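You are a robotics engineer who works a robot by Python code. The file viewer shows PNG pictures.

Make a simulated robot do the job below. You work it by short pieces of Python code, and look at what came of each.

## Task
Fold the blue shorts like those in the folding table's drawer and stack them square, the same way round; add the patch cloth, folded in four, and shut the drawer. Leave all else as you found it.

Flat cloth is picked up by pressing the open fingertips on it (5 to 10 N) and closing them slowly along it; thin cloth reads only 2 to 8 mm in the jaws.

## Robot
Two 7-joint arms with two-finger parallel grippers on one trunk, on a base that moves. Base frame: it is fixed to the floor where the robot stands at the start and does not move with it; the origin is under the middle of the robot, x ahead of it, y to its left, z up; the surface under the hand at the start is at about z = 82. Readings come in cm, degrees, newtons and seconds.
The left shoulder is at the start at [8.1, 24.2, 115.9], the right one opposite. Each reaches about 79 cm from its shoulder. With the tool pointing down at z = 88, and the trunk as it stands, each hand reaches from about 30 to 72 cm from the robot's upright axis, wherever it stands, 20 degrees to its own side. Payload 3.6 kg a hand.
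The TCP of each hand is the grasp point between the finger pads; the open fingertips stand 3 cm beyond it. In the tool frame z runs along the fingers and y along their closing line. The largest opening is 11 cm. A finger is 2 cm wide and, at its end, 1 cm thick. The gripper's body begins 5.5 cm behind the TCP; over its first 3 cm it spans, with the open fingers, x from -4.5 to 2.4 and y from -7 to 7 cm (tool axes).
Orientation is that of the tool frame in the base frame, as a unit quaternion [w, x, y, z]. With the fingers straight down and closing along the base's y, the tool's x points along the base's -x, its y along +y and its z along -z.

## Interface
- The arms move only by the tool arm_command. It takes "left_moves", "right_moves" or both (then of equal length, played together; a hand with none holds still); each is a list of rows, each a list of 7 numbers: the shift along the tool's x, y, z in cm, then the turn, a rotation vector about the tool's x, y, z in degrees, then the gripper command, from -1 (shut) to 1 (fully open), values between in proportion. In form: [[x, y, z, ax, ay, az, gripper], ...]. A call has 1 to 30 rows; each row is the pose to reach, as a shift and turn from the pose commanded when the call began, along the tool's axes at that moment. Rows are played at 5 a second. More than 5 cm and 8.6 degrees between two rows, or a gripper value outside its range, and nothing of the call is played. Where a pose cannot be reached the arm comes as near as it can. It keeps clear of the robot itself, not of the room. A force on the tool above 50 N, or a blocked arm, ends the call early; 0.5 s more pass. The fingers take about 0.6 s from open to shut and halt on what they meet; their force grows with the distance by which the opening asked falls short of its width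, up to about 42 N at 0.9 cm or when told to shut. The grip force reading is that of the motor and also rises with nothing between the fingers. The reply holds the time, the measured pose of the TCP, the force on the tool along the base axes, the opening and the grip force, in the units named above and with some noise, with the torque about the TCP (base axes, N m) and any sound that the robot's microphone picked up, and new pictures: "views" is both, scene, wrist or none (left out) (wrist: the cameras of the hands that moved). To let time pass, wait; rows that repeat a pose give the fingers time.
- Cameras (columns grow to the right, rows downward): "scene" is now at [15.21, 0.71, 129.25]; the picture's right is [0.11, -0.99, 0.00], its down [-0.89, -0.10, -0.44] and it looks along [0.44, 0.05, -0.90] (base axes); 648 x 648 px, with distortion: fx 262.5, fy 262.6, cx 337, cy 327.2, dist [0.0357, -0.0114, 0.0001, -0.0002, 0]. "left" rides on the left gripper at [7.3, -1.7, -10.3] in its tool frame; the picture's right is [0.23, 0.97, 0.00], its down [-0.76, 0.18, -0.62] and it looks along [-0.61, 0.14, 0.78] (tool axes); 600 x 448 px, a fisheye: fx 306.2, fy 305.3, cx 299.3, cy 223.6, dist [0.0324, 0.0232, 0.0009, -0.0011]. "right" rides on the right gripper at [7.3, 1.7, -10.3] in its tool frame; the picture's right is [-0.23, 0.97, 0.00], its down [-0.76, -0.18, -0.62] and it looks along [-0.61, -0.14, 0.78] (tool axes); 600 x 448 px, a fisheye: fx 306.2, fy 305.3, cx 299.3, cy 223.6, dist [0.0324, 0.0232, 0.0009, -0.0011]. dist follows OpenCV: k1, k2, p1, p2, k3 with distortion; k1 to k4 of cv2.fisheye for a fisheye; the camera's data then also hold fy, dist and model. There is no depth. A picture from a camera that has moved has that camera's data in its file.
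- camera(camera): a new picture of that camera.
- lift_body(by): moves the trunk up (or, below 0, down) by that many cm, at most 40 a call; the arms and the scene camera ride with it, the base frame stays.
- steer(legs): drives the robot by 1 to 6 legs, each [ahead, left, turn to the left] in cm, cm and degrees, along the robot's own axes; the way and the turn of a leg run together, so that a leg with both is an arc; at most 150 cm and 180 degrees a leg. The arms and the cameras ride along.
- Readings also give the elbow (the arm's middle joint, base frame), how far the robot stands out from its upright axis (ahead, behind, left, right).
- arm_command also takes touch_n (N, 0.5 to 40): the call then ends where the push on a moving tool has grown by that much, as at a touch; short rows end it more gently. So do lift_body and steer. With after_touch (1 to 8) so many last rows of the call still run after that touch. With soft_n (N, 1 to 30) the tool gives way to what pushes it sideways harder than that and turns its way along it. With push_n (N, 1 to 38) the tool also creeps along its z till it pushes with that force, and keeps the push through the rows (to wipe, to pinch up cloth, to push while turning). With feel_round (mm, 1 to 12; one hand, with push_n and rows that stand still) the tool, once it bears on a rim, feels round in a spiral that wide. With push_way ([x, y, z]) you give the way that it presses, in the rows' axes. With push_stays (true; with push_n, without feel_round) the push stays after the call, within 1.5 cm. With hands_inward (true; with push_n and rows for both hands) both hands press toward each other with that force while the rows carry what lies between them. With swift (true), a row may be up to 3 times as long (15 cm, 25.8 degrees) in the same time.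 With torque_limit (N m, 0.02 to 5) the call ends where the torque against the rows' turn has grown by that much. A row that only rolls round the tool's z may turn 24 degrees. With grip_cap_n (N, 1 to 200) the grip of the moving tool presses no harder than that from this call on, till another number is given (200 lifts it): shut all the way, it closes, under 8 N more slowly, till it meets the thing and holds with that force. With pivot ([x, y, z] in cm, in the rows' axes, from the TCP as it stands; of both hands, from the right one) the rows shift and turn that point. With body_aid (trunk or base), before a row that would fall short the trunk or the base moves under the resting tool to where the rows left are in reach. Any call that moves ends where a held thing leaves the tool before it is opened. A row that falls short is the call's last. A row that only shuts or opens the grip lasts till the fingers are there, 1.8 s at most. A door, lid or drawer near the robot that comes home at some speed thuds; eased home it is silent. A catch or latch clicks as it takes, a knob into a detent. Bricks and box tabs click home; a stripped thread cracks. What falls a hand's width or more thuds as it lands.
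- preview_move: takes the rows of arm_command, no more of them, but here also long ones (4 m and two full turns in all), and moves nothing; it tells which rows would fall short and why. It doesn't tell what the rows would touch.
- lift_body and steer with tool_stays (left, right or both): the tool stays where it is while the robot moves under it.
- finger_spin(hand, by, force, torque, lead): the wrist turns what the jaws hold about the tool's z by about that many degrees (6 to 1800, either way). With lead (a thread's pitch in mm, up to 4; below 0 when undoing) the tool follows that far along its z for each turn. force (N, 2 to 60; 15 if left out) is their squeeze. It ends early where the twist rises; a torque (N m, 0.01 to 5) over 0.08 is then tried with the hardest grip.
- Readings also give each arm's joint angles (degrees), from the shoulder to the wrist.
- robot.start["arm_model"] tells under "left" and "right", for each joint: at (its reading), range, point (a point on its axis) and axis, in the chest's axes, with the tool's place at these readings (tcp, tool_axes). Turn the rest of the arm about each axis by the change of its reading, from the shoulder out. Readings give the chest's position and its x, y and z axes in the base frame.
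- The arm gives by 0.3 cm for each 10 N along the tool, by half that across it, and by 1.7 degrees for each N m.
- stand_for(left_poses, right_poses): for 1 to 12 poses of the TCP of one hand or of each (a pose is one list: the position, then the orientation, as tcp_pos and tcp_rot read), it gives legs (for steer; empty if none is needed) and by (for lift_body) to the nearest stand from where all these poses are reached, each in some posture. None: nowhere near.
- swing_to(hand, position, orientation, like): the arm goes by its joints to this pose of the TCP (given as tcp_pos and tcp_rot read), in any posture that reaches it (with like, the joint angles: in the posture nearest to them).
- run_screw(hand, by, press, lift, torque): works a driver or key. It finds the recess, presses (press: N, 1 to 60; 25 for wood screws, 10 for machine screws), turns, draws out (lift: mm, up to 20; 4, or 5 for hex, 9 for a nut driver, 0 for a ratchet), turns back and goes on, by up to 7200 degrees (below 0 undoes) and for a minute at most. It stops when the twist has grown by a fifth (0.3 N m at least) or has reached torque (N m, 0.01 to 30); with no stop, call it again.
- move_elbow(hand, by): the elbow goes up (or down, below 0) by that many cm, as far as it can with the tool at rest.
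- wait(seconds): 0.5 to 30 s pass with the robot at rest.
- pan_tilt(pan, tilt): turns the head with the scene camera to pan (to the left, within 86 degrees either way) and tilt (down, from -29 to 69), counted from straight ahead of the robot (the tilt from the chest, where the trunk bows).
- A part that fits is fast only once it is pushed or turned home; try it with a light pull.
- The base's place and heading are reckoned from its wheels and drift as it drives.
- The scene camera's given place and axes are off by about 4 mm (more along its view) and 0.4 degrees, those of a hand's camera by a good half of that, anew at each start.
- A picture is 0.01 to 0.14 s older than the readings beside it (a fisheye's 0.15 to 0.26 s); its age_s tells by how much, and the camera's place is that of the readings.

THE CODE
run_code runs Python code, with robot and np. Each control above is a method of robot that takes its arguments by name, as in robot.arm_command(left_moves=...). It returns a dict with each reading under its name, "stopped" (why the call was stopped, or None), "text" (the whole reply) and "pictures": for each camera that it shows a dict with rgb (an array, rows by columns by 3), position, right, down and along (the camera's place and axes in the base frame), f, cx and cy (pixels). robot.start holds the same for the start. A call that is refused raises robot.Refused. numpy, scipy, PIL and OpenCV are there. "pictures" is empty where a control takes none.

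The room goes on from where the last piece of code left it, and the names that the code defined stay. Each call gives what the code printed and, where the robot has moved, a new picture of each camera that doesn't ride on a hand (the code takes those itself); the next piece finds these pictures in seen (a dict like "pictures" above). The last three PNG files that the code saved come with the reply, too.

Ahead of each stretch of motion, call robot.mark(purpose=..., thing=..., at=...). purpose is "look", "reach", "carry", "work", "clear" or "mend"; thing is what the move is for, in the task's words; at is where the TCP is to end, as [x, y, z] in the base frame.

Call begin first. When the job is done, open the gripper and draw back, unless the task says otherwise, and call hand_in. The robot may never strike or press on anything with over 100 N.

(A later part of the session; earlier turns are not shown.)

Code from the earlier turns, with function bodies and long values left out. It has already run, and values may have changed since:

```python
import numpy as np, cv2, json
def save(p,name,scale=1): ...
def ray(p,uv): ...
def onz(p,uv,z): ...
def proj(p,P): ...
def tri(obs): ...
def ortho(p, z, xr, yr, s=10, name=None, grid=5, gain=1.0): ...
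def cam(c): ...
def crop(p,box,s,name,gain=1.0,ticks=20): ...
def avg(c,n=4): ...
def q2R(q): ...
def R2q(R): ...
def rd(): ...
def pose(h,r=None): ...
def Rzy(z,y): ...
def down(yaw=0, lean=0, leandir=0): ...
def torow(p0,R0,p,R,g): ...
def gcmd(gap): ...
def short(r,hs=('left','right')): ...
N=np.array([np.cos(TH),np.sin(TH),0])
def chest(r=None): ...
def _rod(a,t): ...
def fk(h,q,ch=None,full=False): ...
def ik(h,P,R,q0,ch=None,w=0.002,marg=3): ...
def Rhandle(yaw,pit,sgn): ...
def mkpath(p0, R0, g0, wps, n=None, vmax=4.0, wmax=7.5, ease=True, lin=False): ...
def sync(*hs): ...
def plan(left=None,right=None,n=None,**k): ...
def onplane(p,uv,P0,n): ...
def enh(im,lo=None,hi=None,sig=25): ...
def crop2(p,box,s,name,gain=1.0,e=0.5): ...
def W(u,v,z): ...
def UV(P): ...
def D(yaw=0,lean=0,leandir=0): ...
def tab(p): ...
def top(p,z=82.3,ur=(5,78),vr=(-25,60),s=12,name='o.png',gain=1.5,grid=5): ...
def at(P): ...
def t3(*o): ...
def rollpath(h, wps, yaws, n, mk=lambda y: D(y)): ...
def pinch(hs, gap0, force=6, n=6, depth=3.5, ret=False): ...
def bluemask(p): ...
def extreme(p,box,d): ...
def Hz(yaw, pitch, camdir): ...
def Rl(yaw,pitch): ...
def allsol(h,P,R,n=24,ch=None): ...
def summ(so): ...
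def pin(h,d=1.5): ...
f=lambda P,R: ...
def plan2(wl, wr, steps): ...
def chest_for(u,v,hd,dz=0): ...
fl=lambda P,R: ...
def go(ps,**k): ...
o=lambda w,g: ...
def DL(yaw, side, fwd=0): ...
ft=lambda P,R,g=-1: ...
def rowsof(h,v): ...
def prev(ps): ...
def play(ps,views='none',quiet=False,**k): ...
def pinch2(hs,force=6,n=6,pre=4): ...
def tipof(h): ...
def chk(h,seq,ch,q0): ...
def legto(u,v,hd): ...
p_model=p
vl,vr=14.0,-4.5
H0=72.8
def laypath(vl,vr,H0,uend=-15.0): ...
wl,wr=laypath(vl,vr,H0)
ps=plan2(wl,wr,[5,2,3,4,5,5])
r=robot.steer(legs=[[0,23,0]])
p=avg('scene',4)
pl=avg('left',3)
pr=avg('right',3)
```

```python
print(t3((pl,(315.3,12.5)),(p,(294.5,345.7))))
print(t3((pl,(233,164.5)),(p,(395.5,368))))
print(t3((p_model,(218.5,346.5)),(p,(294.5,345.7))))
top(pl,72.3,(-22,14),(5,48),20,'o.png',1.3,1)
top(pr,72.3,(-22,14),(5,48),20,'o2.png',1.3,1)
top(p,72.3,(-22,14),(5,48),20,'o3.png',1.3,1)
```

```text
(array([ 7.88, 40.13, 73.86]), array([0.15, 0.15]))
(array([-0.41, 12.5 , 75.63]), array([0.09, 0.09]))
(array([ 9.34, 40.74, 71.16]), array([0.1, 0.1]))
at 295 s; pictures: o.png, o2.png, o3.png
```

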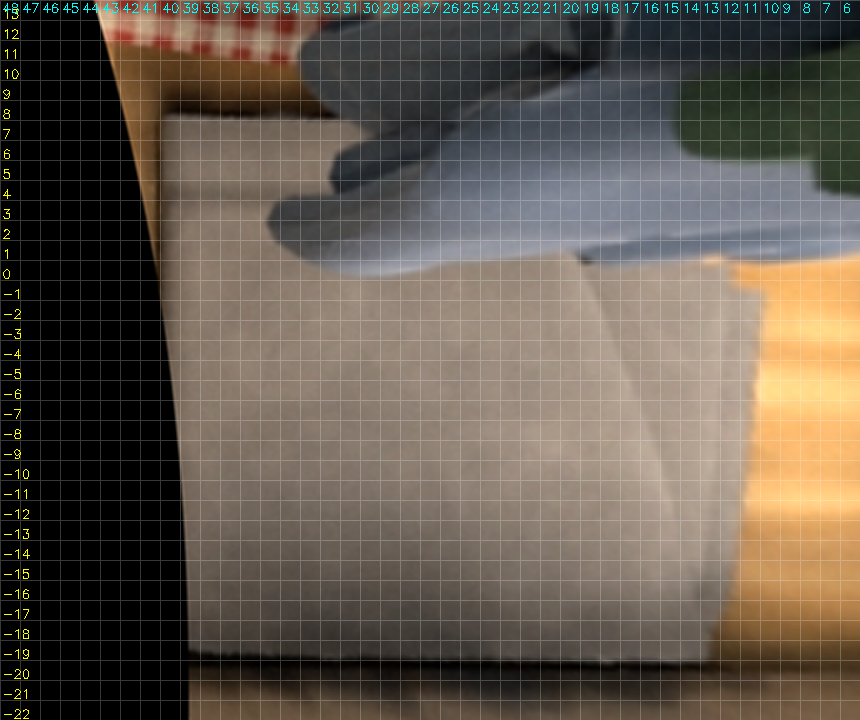

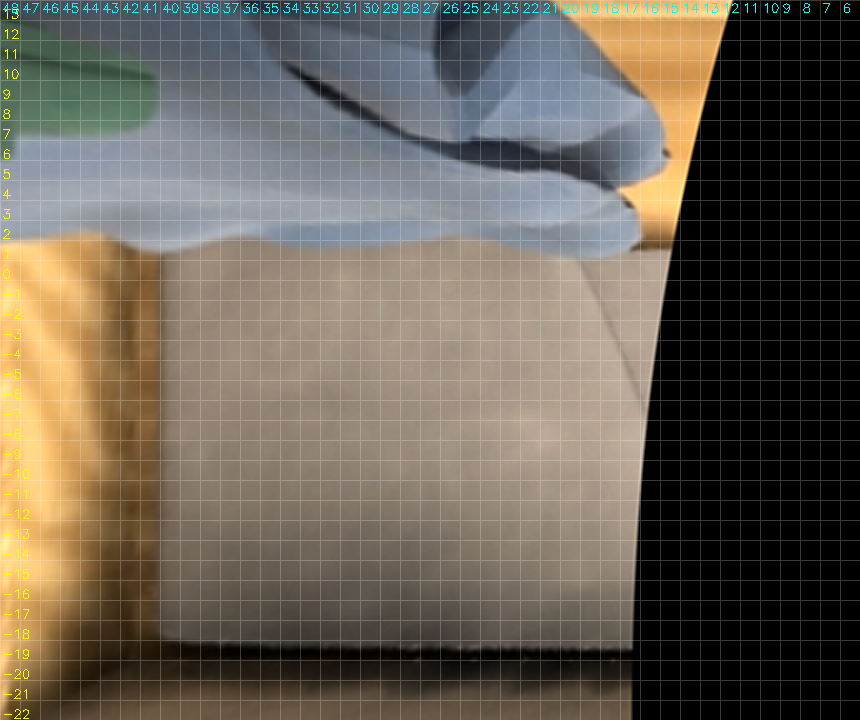

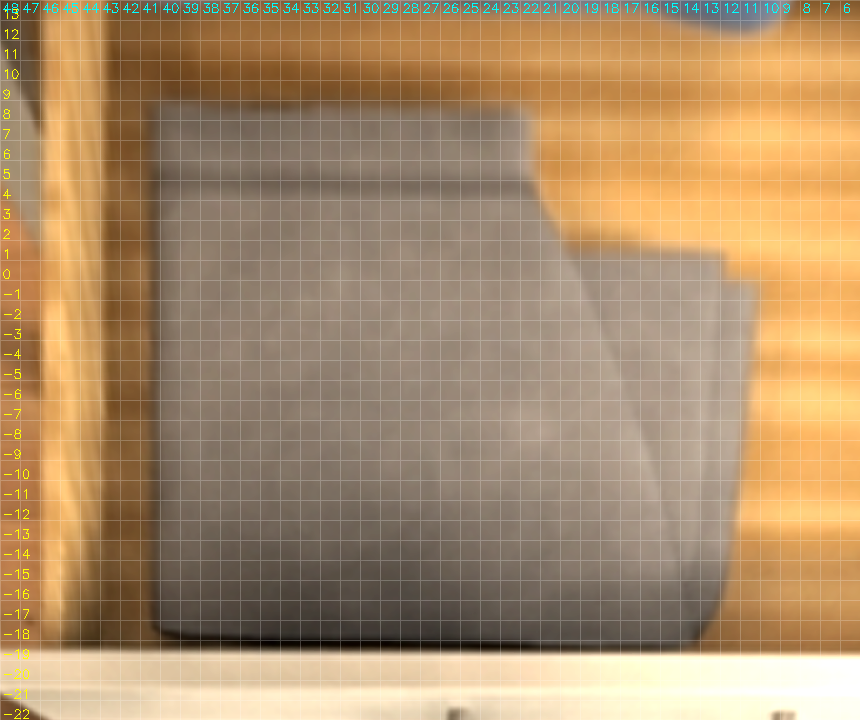

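```python
vl,vr=37.3,18.8
robot.mark(purpose='carry',thing="blue shorts",at=at(W(-15,vl,77.3)))
way=[(3.2,101,7),(3.6,96.3,7),(4.9,94.2,7),(4.5,91.8,7),(2.9,89.6,8),(-2,84.4,10)]
wl=[ft(W(u,vl,z),DL(270,-8,f)) for u,z,f in way]; wr=[ft(W(u,vr,z),DL(-270,8,f)) for u,z,f in way]
ps=plan2(wl,wr,[4,3,2,2,2,5])
r=go(ps)
pl=avg('left',3);pr=avg('right',3);p=avg('scene',3)
top(pl,73.3,(-12,16),(15,48),24,'o.png',1.3,1)
top(pr,73.3,(-12,16),(2,35),24,'o2.png',1.3,1)
crop2(p,(240,260,460,480),4,'s.png',1.2)
```

```text
t 299.3 stopped: None base [-43.94, 31.4, -4.0] chest [-39.91, 30.93, 124.25]
  left [0.15, 37.94, 87.29] [0.113, 0.731, 0.673, 0.008] F [-0.2, 0.3, -0.4] gap 1.04 gf 36.7 J [65.3, 34.0, -87.0, 107.0, 79.4, -87.2, 10.3] elb [-11.5, 68.2, 110.2]
  right [-1.26, 18.61, 87.34] [0.109, -0.682, 0.723, -0.015] F [0.2, 0.0, -0.6] gap 1.11 gf 38.8 J [74.5, 33.0, -98.2, 106.6, -144.3, 79.2, 147.1] elb [-15.11, -9.71, 113.61]
  >> left joints allow a turn about the tool's z of: [180.0, -160.0]
  >> right joints allow a turn about the tool's z of: [40.0, -360.0]
at 300 s; pictures: scene, o.png, o2.png, s.png
```

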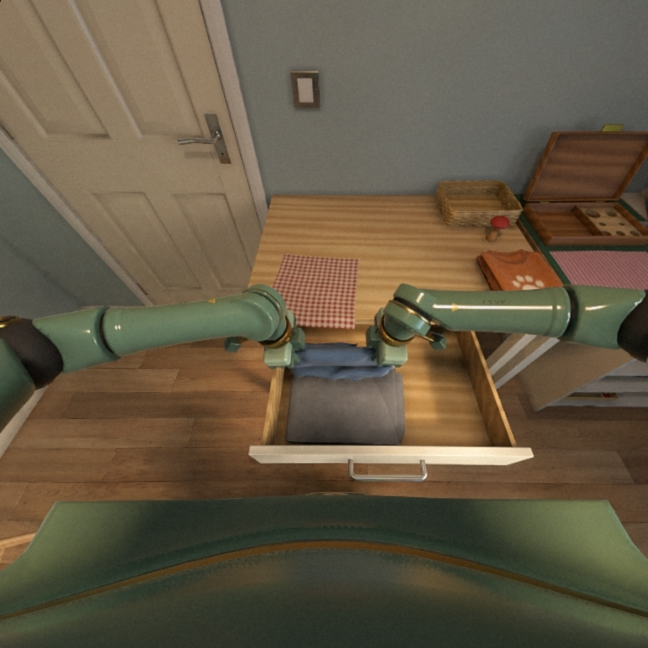

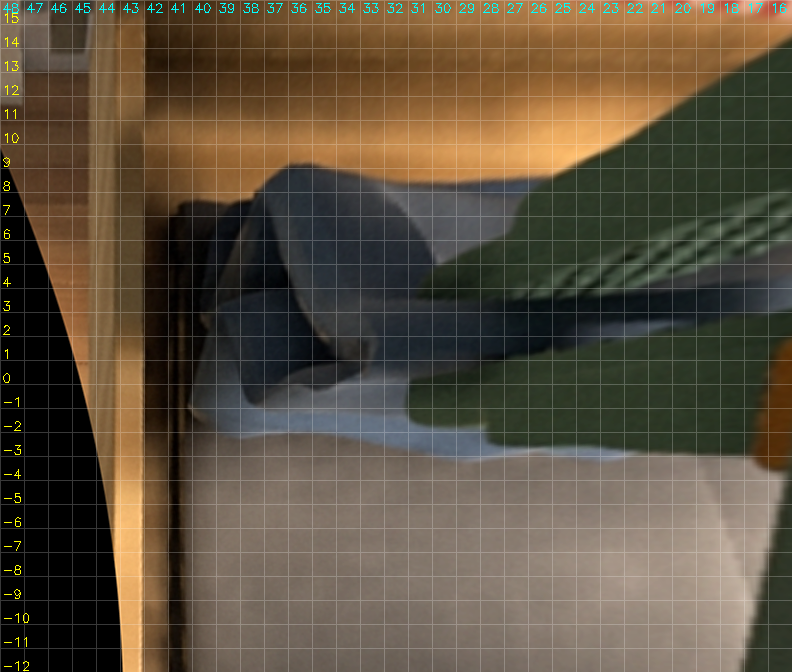

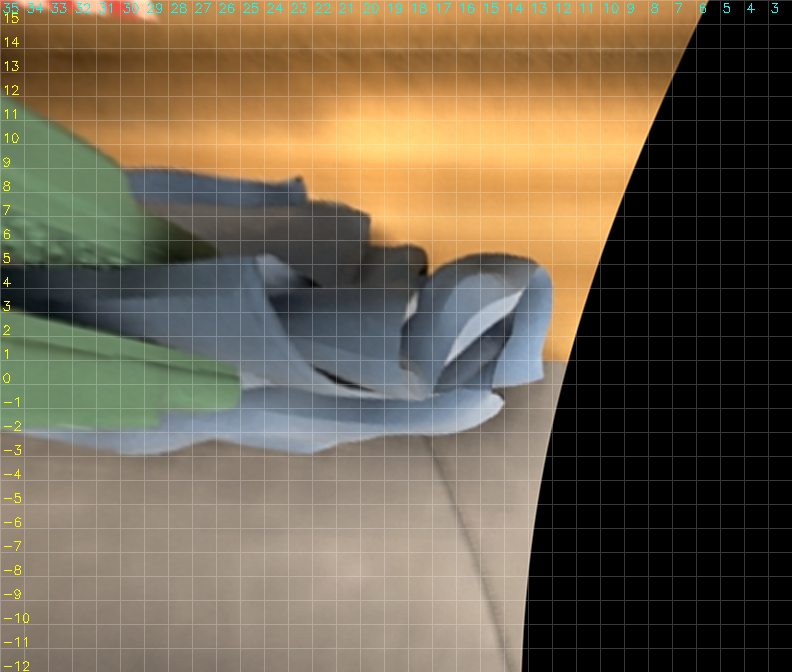

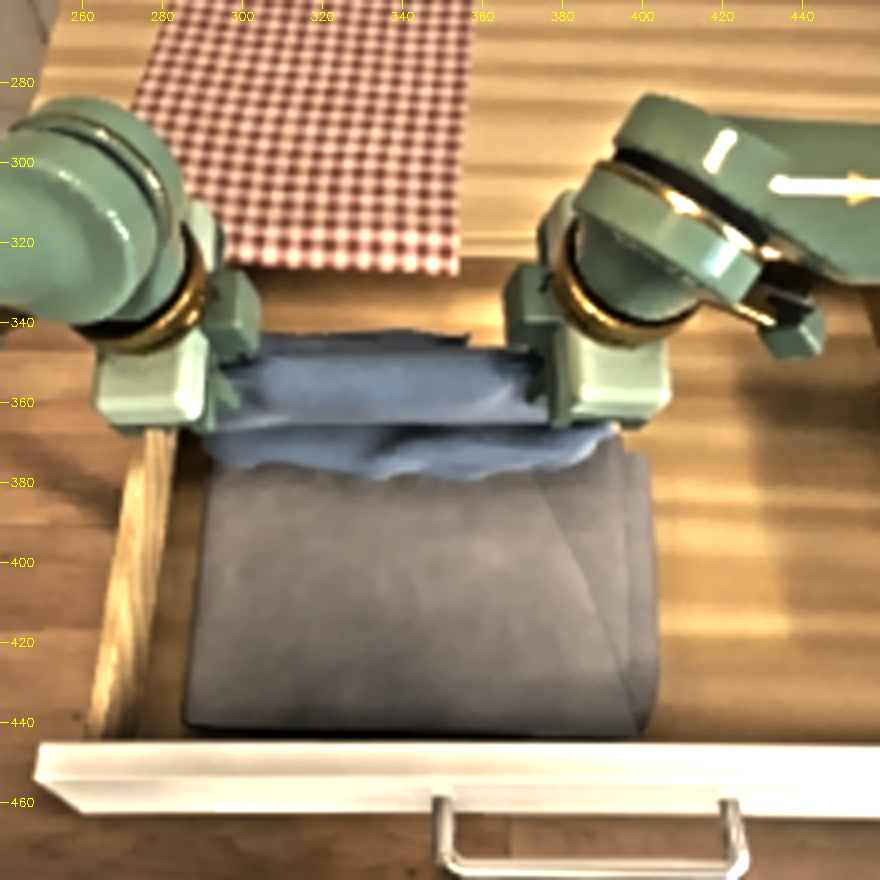

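```python
crop2(pl,(150,0,450,230),3.2,'l.png',1.5)
crop2(pr,(170,0,470,230),3.2,'r.png',1.2)
p=avg('scene',8)
crop2(p,(280,335,410,400),7.5,'s.png',1.3)
print(UV(pl['position']),UV(pr['position']))
```

```text
[-5.9  46.43 95.98] [-5.7   9.84 96.13]
at 300 s; pictures: l.png, r.png, s.png
```

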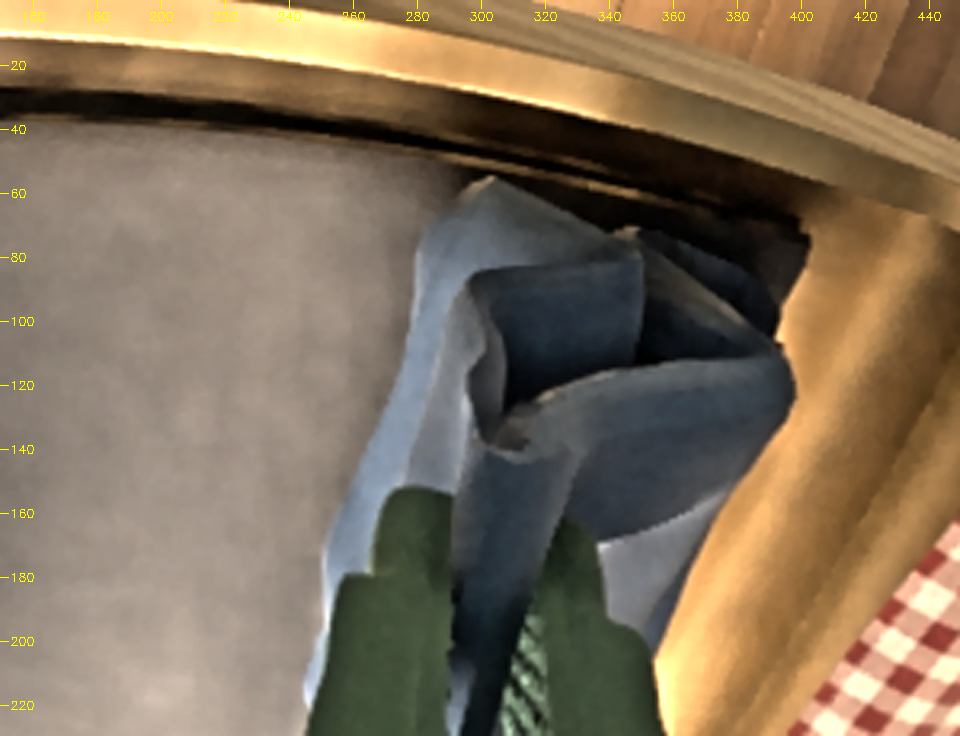

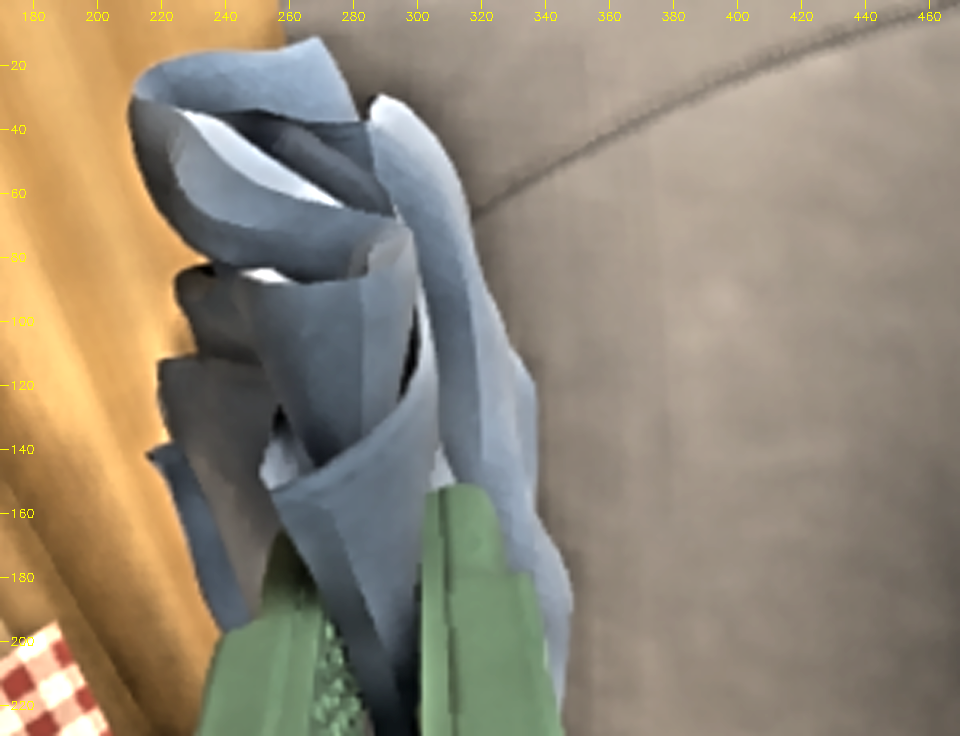

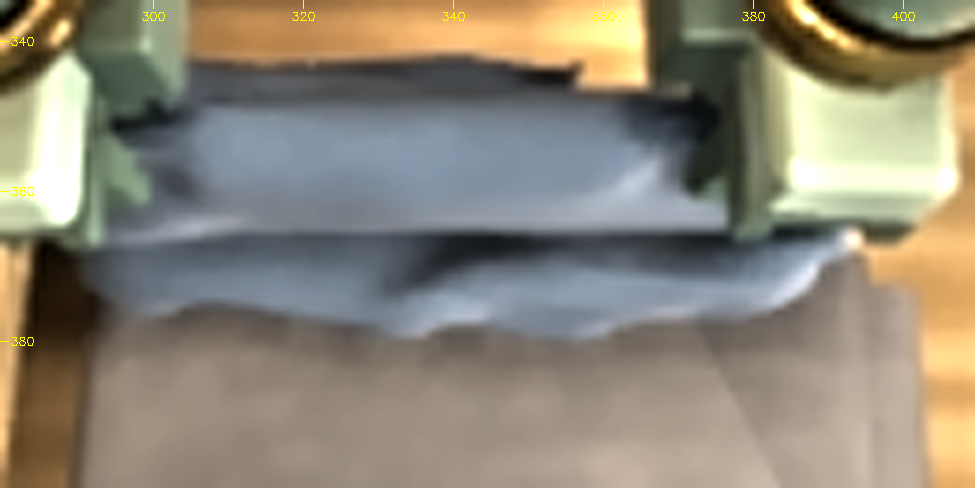

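```python
robot.mark(purpose='mend',thing="blue shorts",at=at(W(6.3,vl,96.3)))
way=[(2.2,89,7,0.3),(5.2,92.3,4,0.7),(6.6,93.2,2,0.9)]
wl=[ft(W(u,vl,z),DL(270,-8,f)) for u,z,f,d in way]; wr=[ft(W(u,vr,z+d),DL(-270,8,f)) for u,z,f,d in way]
ps=plan2(wl,wr,[4,3,3])
r=go(ps)
pl=avg('left',3);pr=avg('right',3);p=avg('scene',6)
crop2(pl,(150,0,450,230),3.2,'l.png',1.5)
crop2(pr,(170,0,470,230),3.2,'r.png',1.2)
crop2(p,(270,290,420,400),6.5,'s.png',1.3)
```

```text
t 302.2 stopped: None base [-43.94, 31.4, -4.0] chest [-39.89, 30.92, 124.24]
  left [9.17, 37.23, 96.18] [0.06, 0.731, 0.678, -0.04] F [-0.3, 0.3, -0.7] gap 1.04 gf 37.3 J [79.0, 26.1, -81.5, 85.0, 107.6, -98.2, -2.6] elb [-7.38, 64.0, 115.99]
  right [7.76, 17.95, 97.08] [0.064, -0.682, 0.728, 0.033] F [-0.2, 0.3, -1.4] gap 1.11 gf 38.9 J [87.0, 26.3, -91.8, 85.7, -122.1, 90.3, 122.5] elb [-11.72, -6.59, 119.49]
  >> left joints allow a turn about the tool's z of: [170.0, -180.0]
  >> right joints allow a turn about the tool's z of: [70.0, -300.0]
at 303 s; pictures: scene, l.png, r.png, s.png
```

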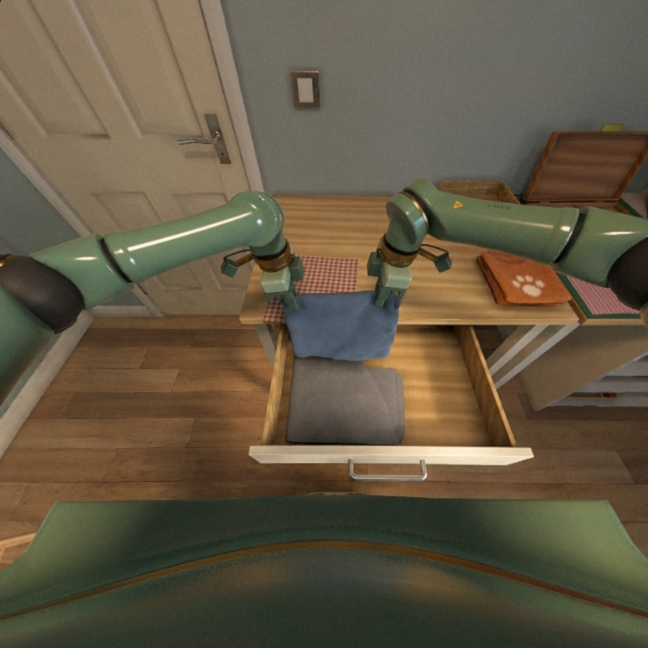

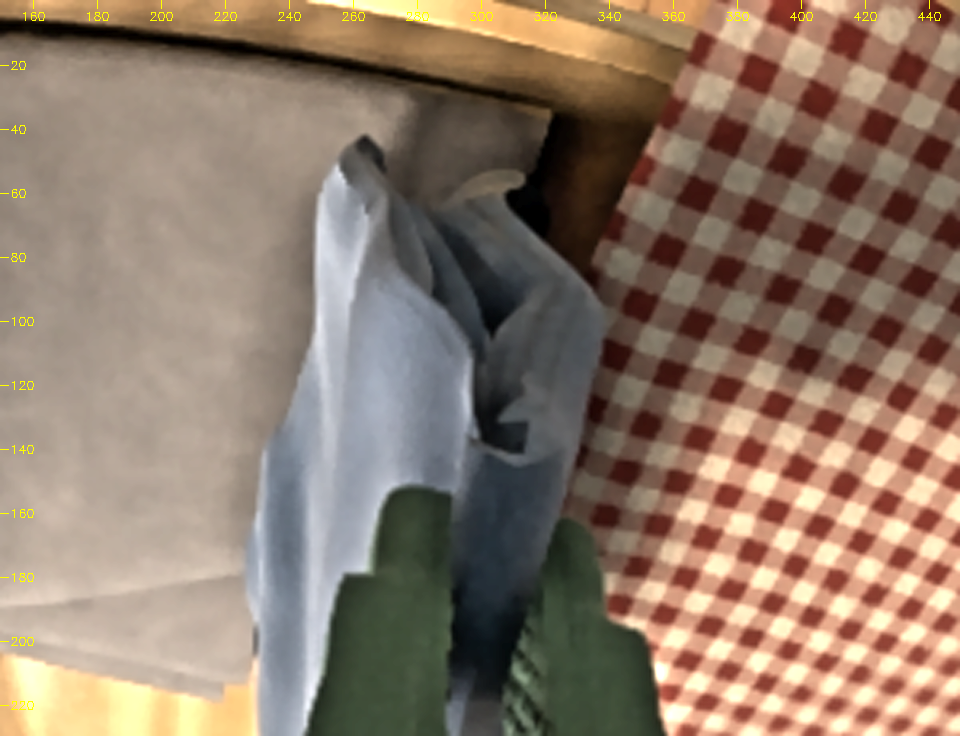

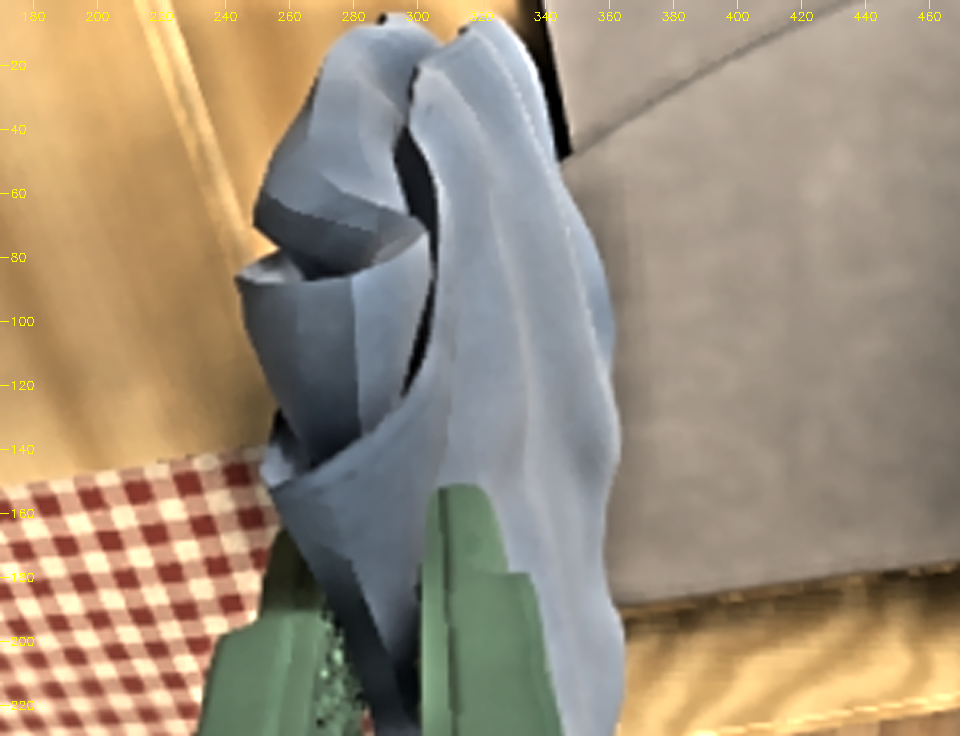

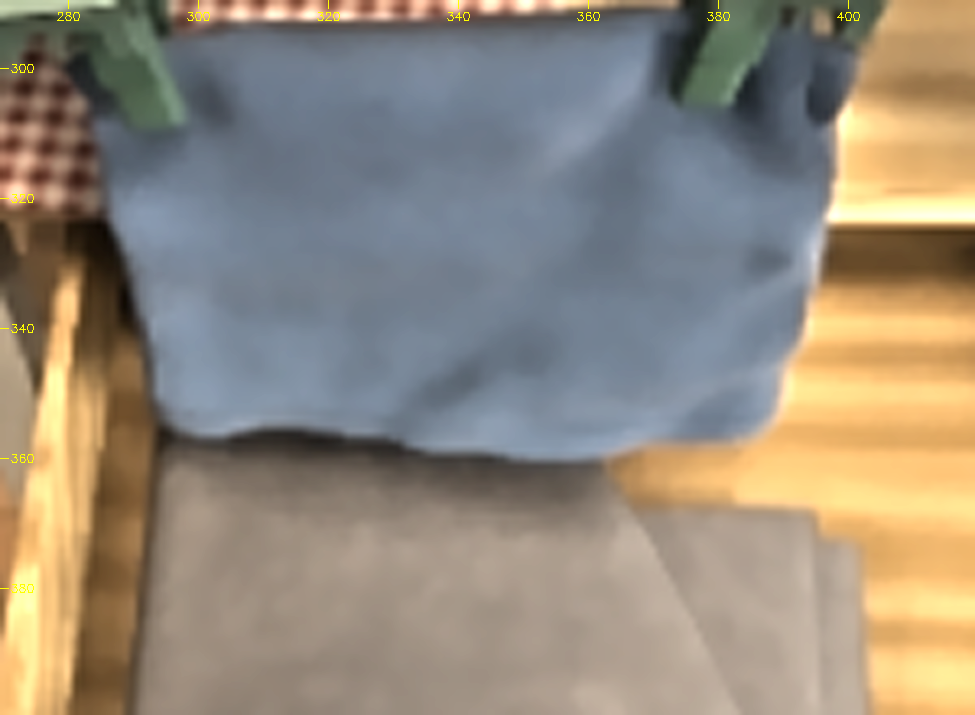

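```python
print('left corner',t3((pl,(263,42)),(p,(294.5,354.5))))
print('right corner',t3((pr,(322,7)),(p,(387.5,355.5))))
print('mid',t3((pr,(360,100)),(p,(354,360.3))))
print('mid2',t3((pr,(363,140)),(p,(336,358.8))))
print('midL',t3((pl,(227,178)),(p,(354,360.3))))
print('band',UV(onz(pl,np.array([(313,55)]),72.8)))
print(UV(tipof('left')),UV(tipof('right')))
```

```text
left corner (array([ 2.81, 39.34, 77.41]), array([0.03, 0.03]))
right corner (array([ 3.53, 13.95, 75.41]), array([0.1, 0.1]))
mid (array([ 1.41, 23.49, 76.82]), array([0.09, 0.09]))
mid2 (array([ 1.67, 28.25, 77.13]), array([0.04, 0.04]))
midL (array([ 1.02, 23.42, 77.58]), array([0.11, 0.11]))
band [[ 7.84 37.91 72.8 ]]
[ 6.6 37.3 93.2] [ 6.6 18.8 94.1]
at 303 s; pictures: none, as the robot has not moved
```

```python
robot.mark(purpose='carry',thing="blue shorts",at=at(W(-15,vl,77.3)))
way=[(6.8,90.3,2,0.9),(5.6,88.8,2,0.9),(1.5,88.2,2,0.9),(-3.4,87.5,3,0.8)]
wl=[ft(W(u,vl,z),DL(270,-8,f)) for u,z,f,d in way]; wr=[ft(W(u,vr,z+d),DL(-270,8,f)) for u,z,f,d in way]
ps=plan2(wl,wr,[3,2,3,4])
r=go(ps)
pl=avg('left',3);pr=avg('right',3);p=avg('scene',6)
crop2(pl,(150,0,450,230),3.2,'l.png',1.5)
crop2(pr,(170,0,470,230),3.2,'r.png',1.2)
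crop2(p,(270,310,420,420),6.5,'s.png',1.3)
```

```text
t 306.2 stopped: None base [-43.94, 31.4, -4.0] chest [-39.85, 30.94, 124.1]
  left [-0.9, 37.98, 90.46] [0.065, 0.731, 0.678, -0.035] F [-0.2, 0.2, -0.3] gap 1.04 gf 36.8 J [70.7, 34.1, -86.6, 107.9, 94.0, -92.8, 11.6] elb [-10.29, 68.11, 112.4]
  right [-2.28, 18.67, 91.32] [0.067, -0.681, 0.729, 0.028] F [0.1, 0.3, -1.2] gap 1.11 gf 38.7 J [79.6, 33.6, -96.0, 108.4, -133.8, 85.5, 142.2] elb [-14.4, -9.99, 115.9]
  >> left joints allow a turn about the tool's z of: [180.0, -160.0]
  >> right joints allow a turn about the tool's z of: [50.0, -330.0]
at 306 s; pictures: scene, l.png, r.png, s.png
```

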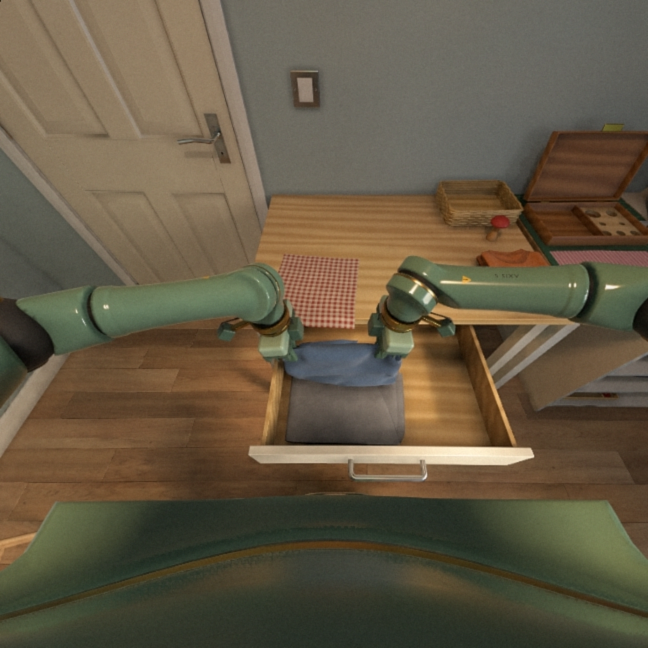

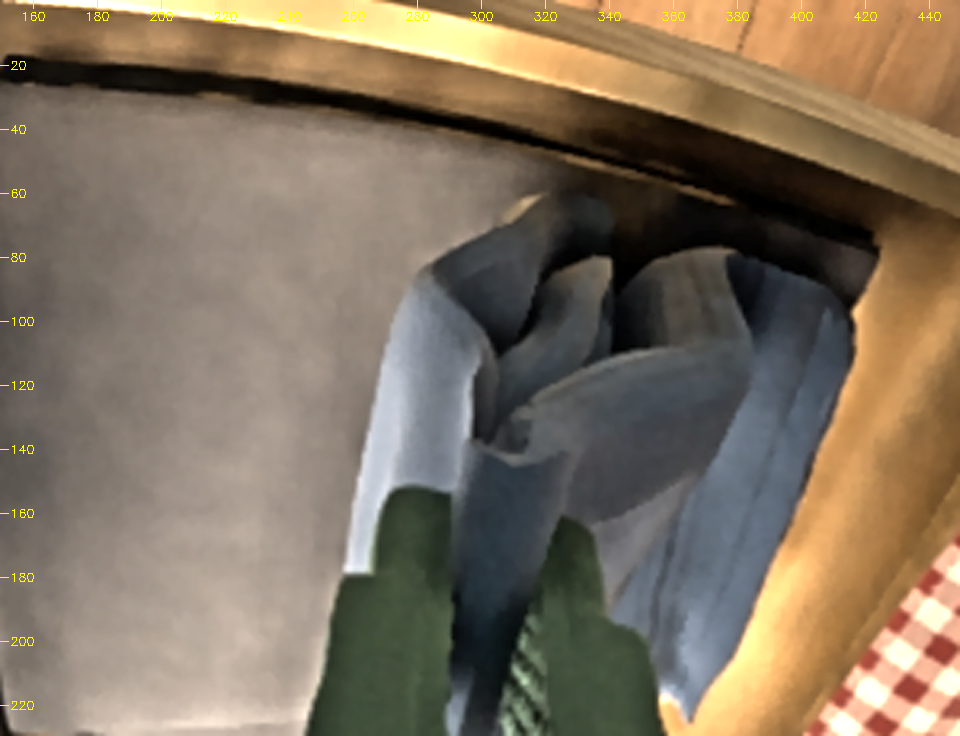

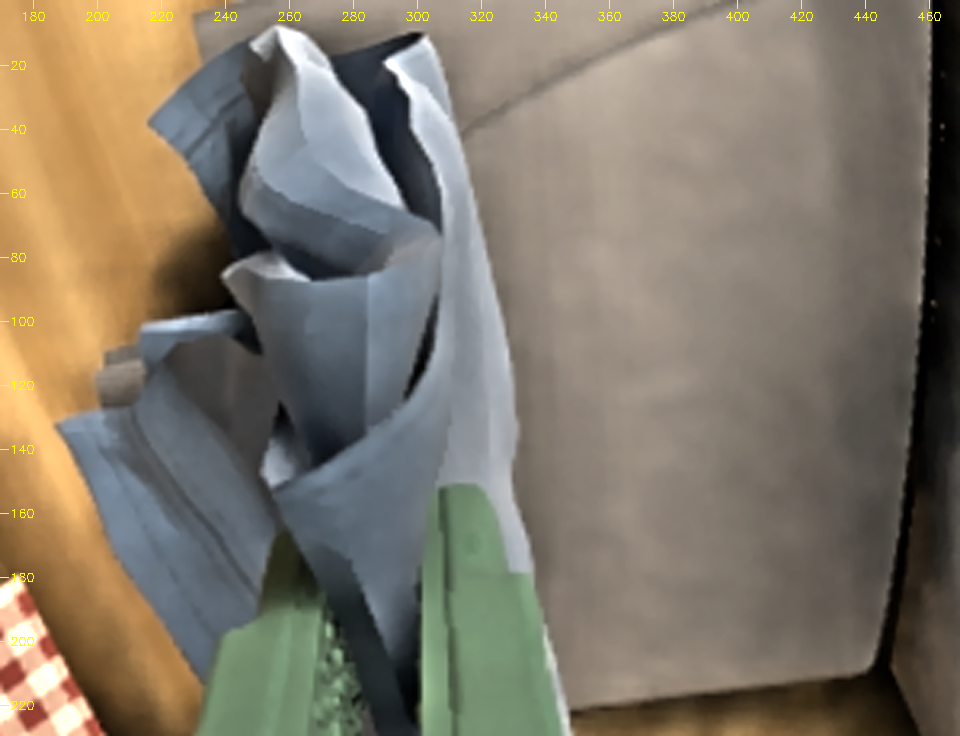

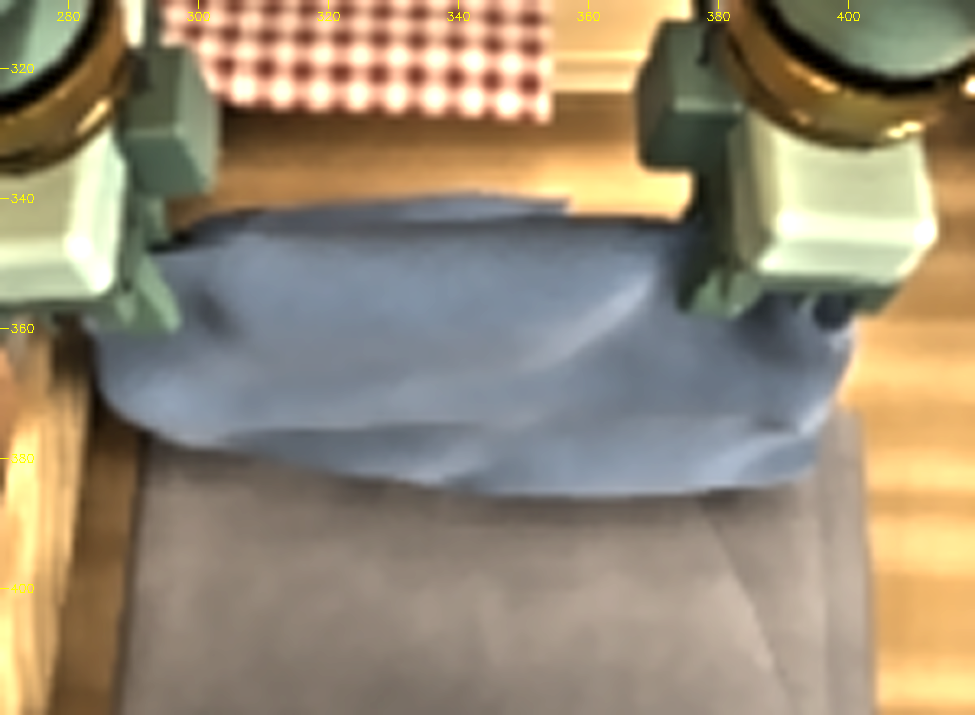

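```python
print('band R corner',t3((pr,(187.5,132.5)),(p,(357,340.5))), UV(onz(pr,np.array([(187.5,132.5),(216,38)]),73.3)))
print('band L',UV(onz(pl,np.array([(414,98),(423,77)]),73.0)))
way=[(-6.8,84.0,6,0.5),(-10.5,79.9,10,0.2),(-13.2,76.7,13,0),(-14.4,74.5,14,0)]
wl=[ft(W(u,vl,z),DL(270,-8,f)) for u,z,f,d in way]; wr=[ft(W(u,vr,z+d),DL(-270,8,f)) for u,z,f,d in way]
ps=plan2(wl,wr,[4,4,3,3])
print(prev(ps))
```

```text
band R corner (array([ 9.72, 22.  , 73.26]), array([0.14, 0.14])) [[ 9.54 21.93 73.3 ]
 [ 3.02 13.69 73.3 ]]
band L [[ 7.69 38.1  73.  ]
 [ 7.63 40.35 73.  ]]
right hand would fall short: row 11, 12, 13, 14 (row 11: joint 5, 7 at its end (1 is at the shoulder); short by 1.4 cm and 1.0 degrees; another posture of the arm reaches the last pose; with body_aid the robot looks for a place from which the rows are in reach)
at 306 s; pictures: scene
```

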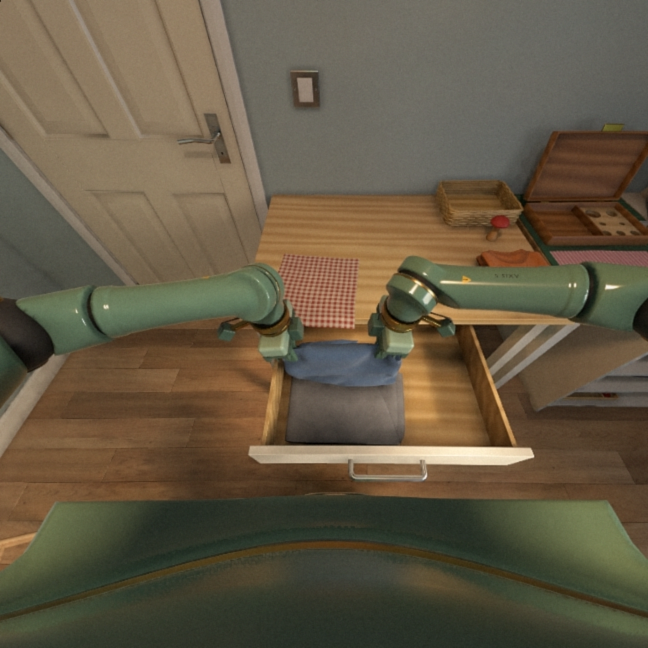

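```python
def rpath(yo,sd,fe,extra=None):
    ks=[0.3,0.65,0.9,1.0]
    return [ft(W(u,vr,z+d),DL(-270+yo*k,8+(sd-8)*k,3+(fe-3)*k)) for (u,z,f,d),k in zip(way,ks)]
for yo,sd,fe in [(0,8,3),(0,8,6),(0,8,9),(0,0,9),(0,0,12),(0,15,9),(5,8,9),(-5,8,9),(0,-4,14),(-6,0,14),(6,0,14)]:
    ps=plan2(None,rpath(yo,sd,fe),[4,4,3,3]); print(yo,sd,fe,prev(ps)[:130])
```

```text
0 8 3 every row is in reach
0 8 6 every row is in reach
0 8 9 every row is in reach
0 0 9 every row is in reach
0 0 12 right hand would fall short: row 12, 13, 14 (row 12: joint 5, 7 at its end (1 is at the shoulder); short by 1.0 cm and 1.0 degrees
0 15 9 every row is in reach
5 8 9 every row is in reach
-5 8 9 right hand would fall short: row 14 (row 14: joint 5, 7 at its end (1 is at the shoulder); short by 0.7 cm and 1.0 degrees; anothe
0 -4 14 right hand would fall short: row 11, 12, 13, 14 (row 11: joint 5, 7 at its end (1 is at the shoulder); short by 0.8 cm and 1.0 deg
-6 0 14 right hand would fall short: row 10, 11, 12, 13, 14 (row 10: joint 5, 7 at its end (1 is at the shoulder); short by 0.7 cm and 1.0
6 0 14 right hand would fall short: row 12, 13, 14 (row 12: joint 5, 7 at its end (1 is at the shoulder); short by 1.2 cm and 1.0 degrees
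at 306 s; pictures: scene
```

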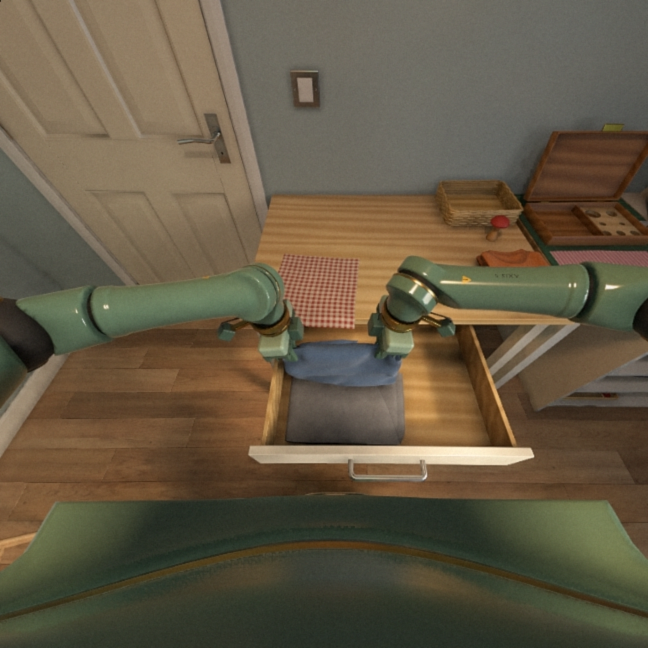

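```python
wl=[ft(W(u,vl,z),DL(270,-8,min(f,12))) for u,z,f,d in way]
ps=plan2(wl,rpath(0,8,8),[4,4,3,3])
r=go(ps)
pl=avg('left',3);pr=avg('right',3);p=avg('scene',6)
crop2(pl,(120,0,560,300),2.2,'l.png',1.4)
crop2(pr,(60,0,500,300),2.2,'r.png',1.2)
top(p,73.5,(-24,14),(5,48),20,'o.png',1.3,2)
```

```text
t 309.8 stopped: None base [-43.94, 31.4, -4.0] chest [-39.95, 30.92, 124.26]
  left [-12.32, 38.73, 77.45] [0.123, 0.731, 0.67, 0.021] F [0.3, -0.7, 2.4] gap 1.04 gf 37.0 J [48.4, 35.7, -96.7, 115.2, 51.0, -83.1, 23.9] elb [-17.09, 69.39, 103.89]
  right [-13.52, 19.4, 77.56] [0.1, -0.683, 0.724, -0.005] F [0.9, 0.6, 1.7] gap 1.11 gf 38.5 J [64.1, 32.2, -112.8, 113.7, -164.1, 73.0, 168.9] elb [-17.7, -9.29, 108.39]
  >> left joints allow a turn about the tool's z of: [230.0, -210.0]
  >> right joints allow a turn about the tool's z of: [0.0, -360.0]
at 310 s; pictures: scene, l.png, r.png, o.png
```

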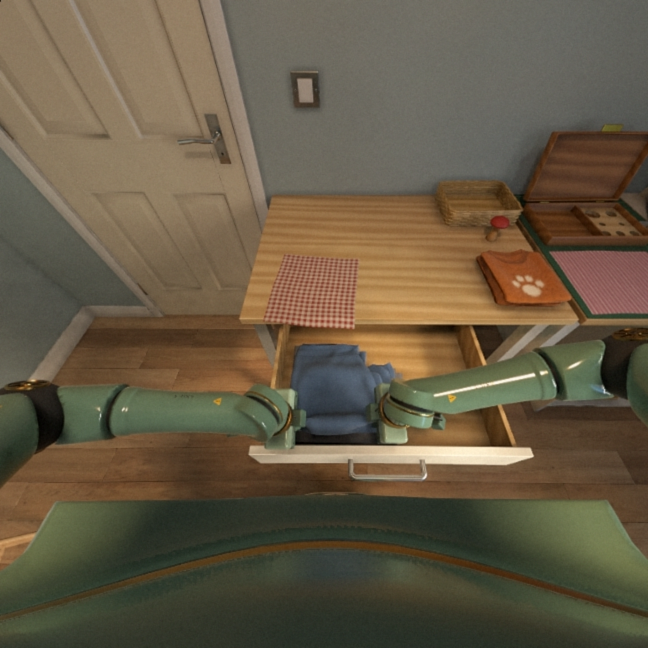

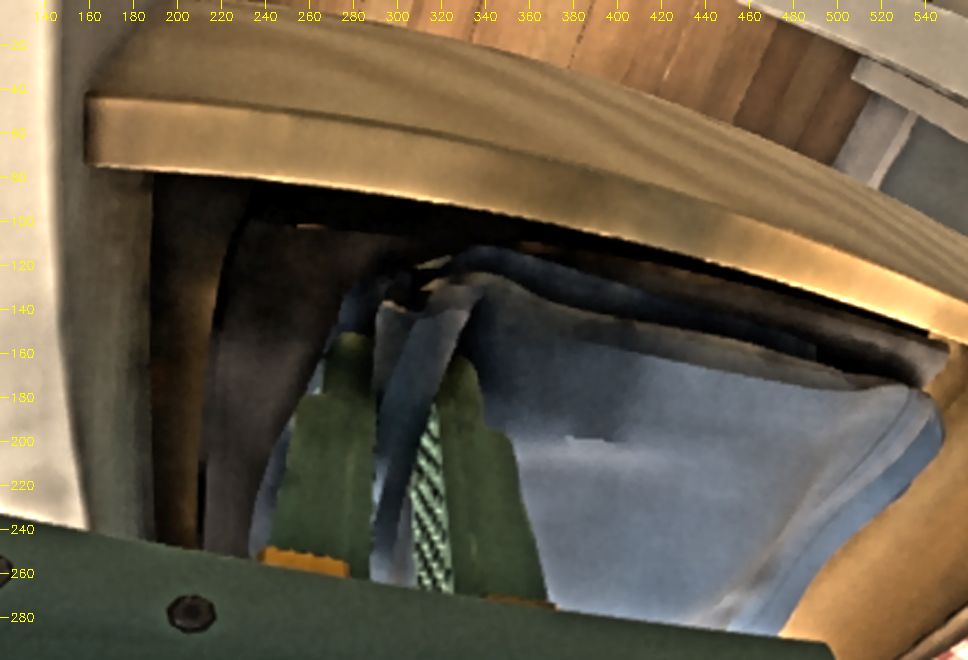

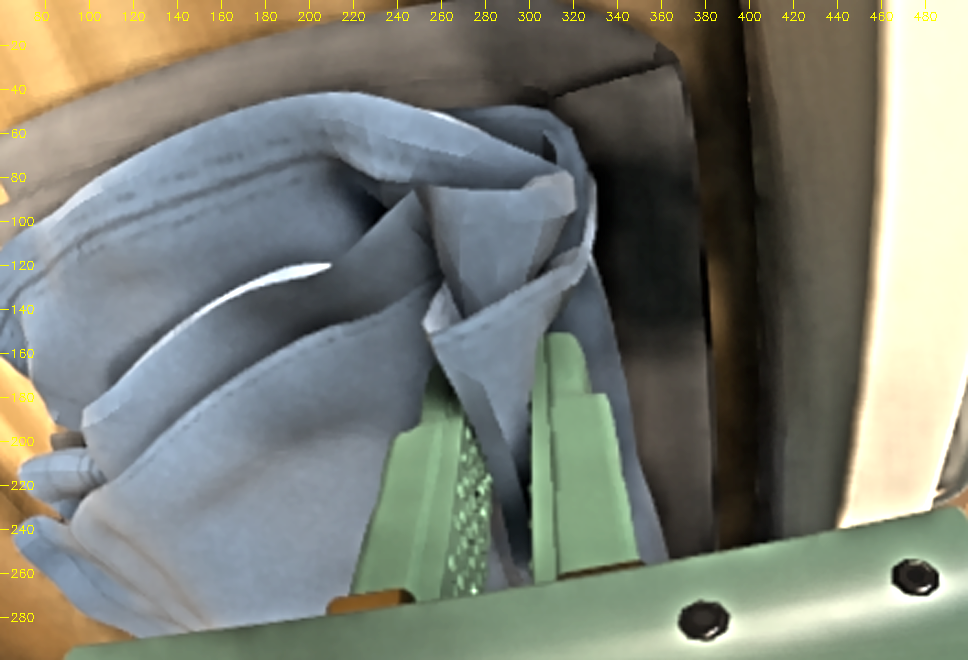

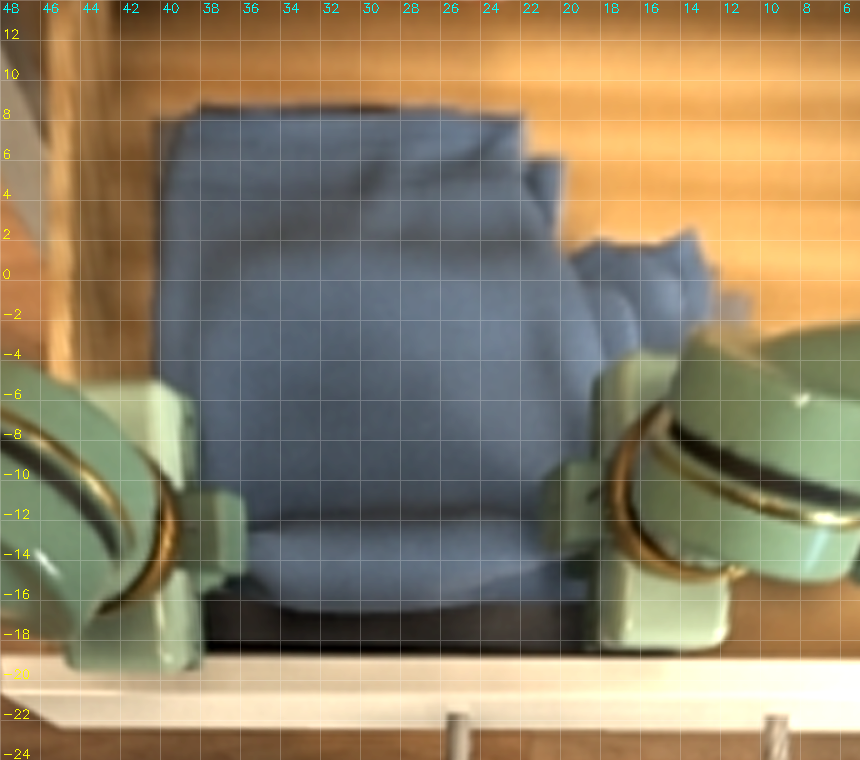

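```python
robot.mark(purpose='clear',thing="blue shorts",at=at(W(-15.8,vl,86)))
g=gcmd(3.6)
wl=[ft(W(-14.9,vl,74.9),DL(270,-8,8),gcmd(2.0)),ft(W(-15.7,vl,75.3),DL(270,-8,4),g)]
wr=[ft(W(-14.9,vr,74.9),DL(-270,8,6),gcmd(2.0)),ft(W(-15.7,vr,75.3),DL(-270,8,3),g)]
ps=plan2(wl,wr,[2,3])
r=go(ps)
pl=avg('left',3);pr=avg('right',3);p=avg('scene',6)
crop2(pl,(120,0,560,300),2.2,'l.png',1.4)
crop2(pr,(60,0,500,300),2.2,'r.png',1.2)
top(p,74.5,(-24,14),(5,48),20,'o.png',1.3,2)
```

```text
t 311.9 stopped: None base [-43.94, 31.4, -4.0] chest [-39.93, 30.92, 124.25]
  left [-13.17, 38.83, 78.23] [0.074, 0.732, 0.677, -0.026] F [0.2, 0.2, 0.0] gap 3.63 gf 0.2 J [51.0, 35.8, -95.9, 115.0, 62.7, -83.6, 21.0] elb [-16.21, 69.4, 104.79]
  right [-14.56, 19.48, 78.32] [0.071, -0.682, 0.728, 0.027] F [0.1, 0.1, -0.2] gap 3.63 gf 0.2 J [64.8, 32.7, -111.6, 114.5, -157.2, 73.2, 165.9] elb [-17.61, -9.52, 108.89]
  >> left joints allow a turn about the tool's z of: [220.0, -200.0]
  >> right joints allow a turn about the tool's z of: [20.0, -360.0]
at 312 s; pictures: scene, l.png, r.png, o.png
```

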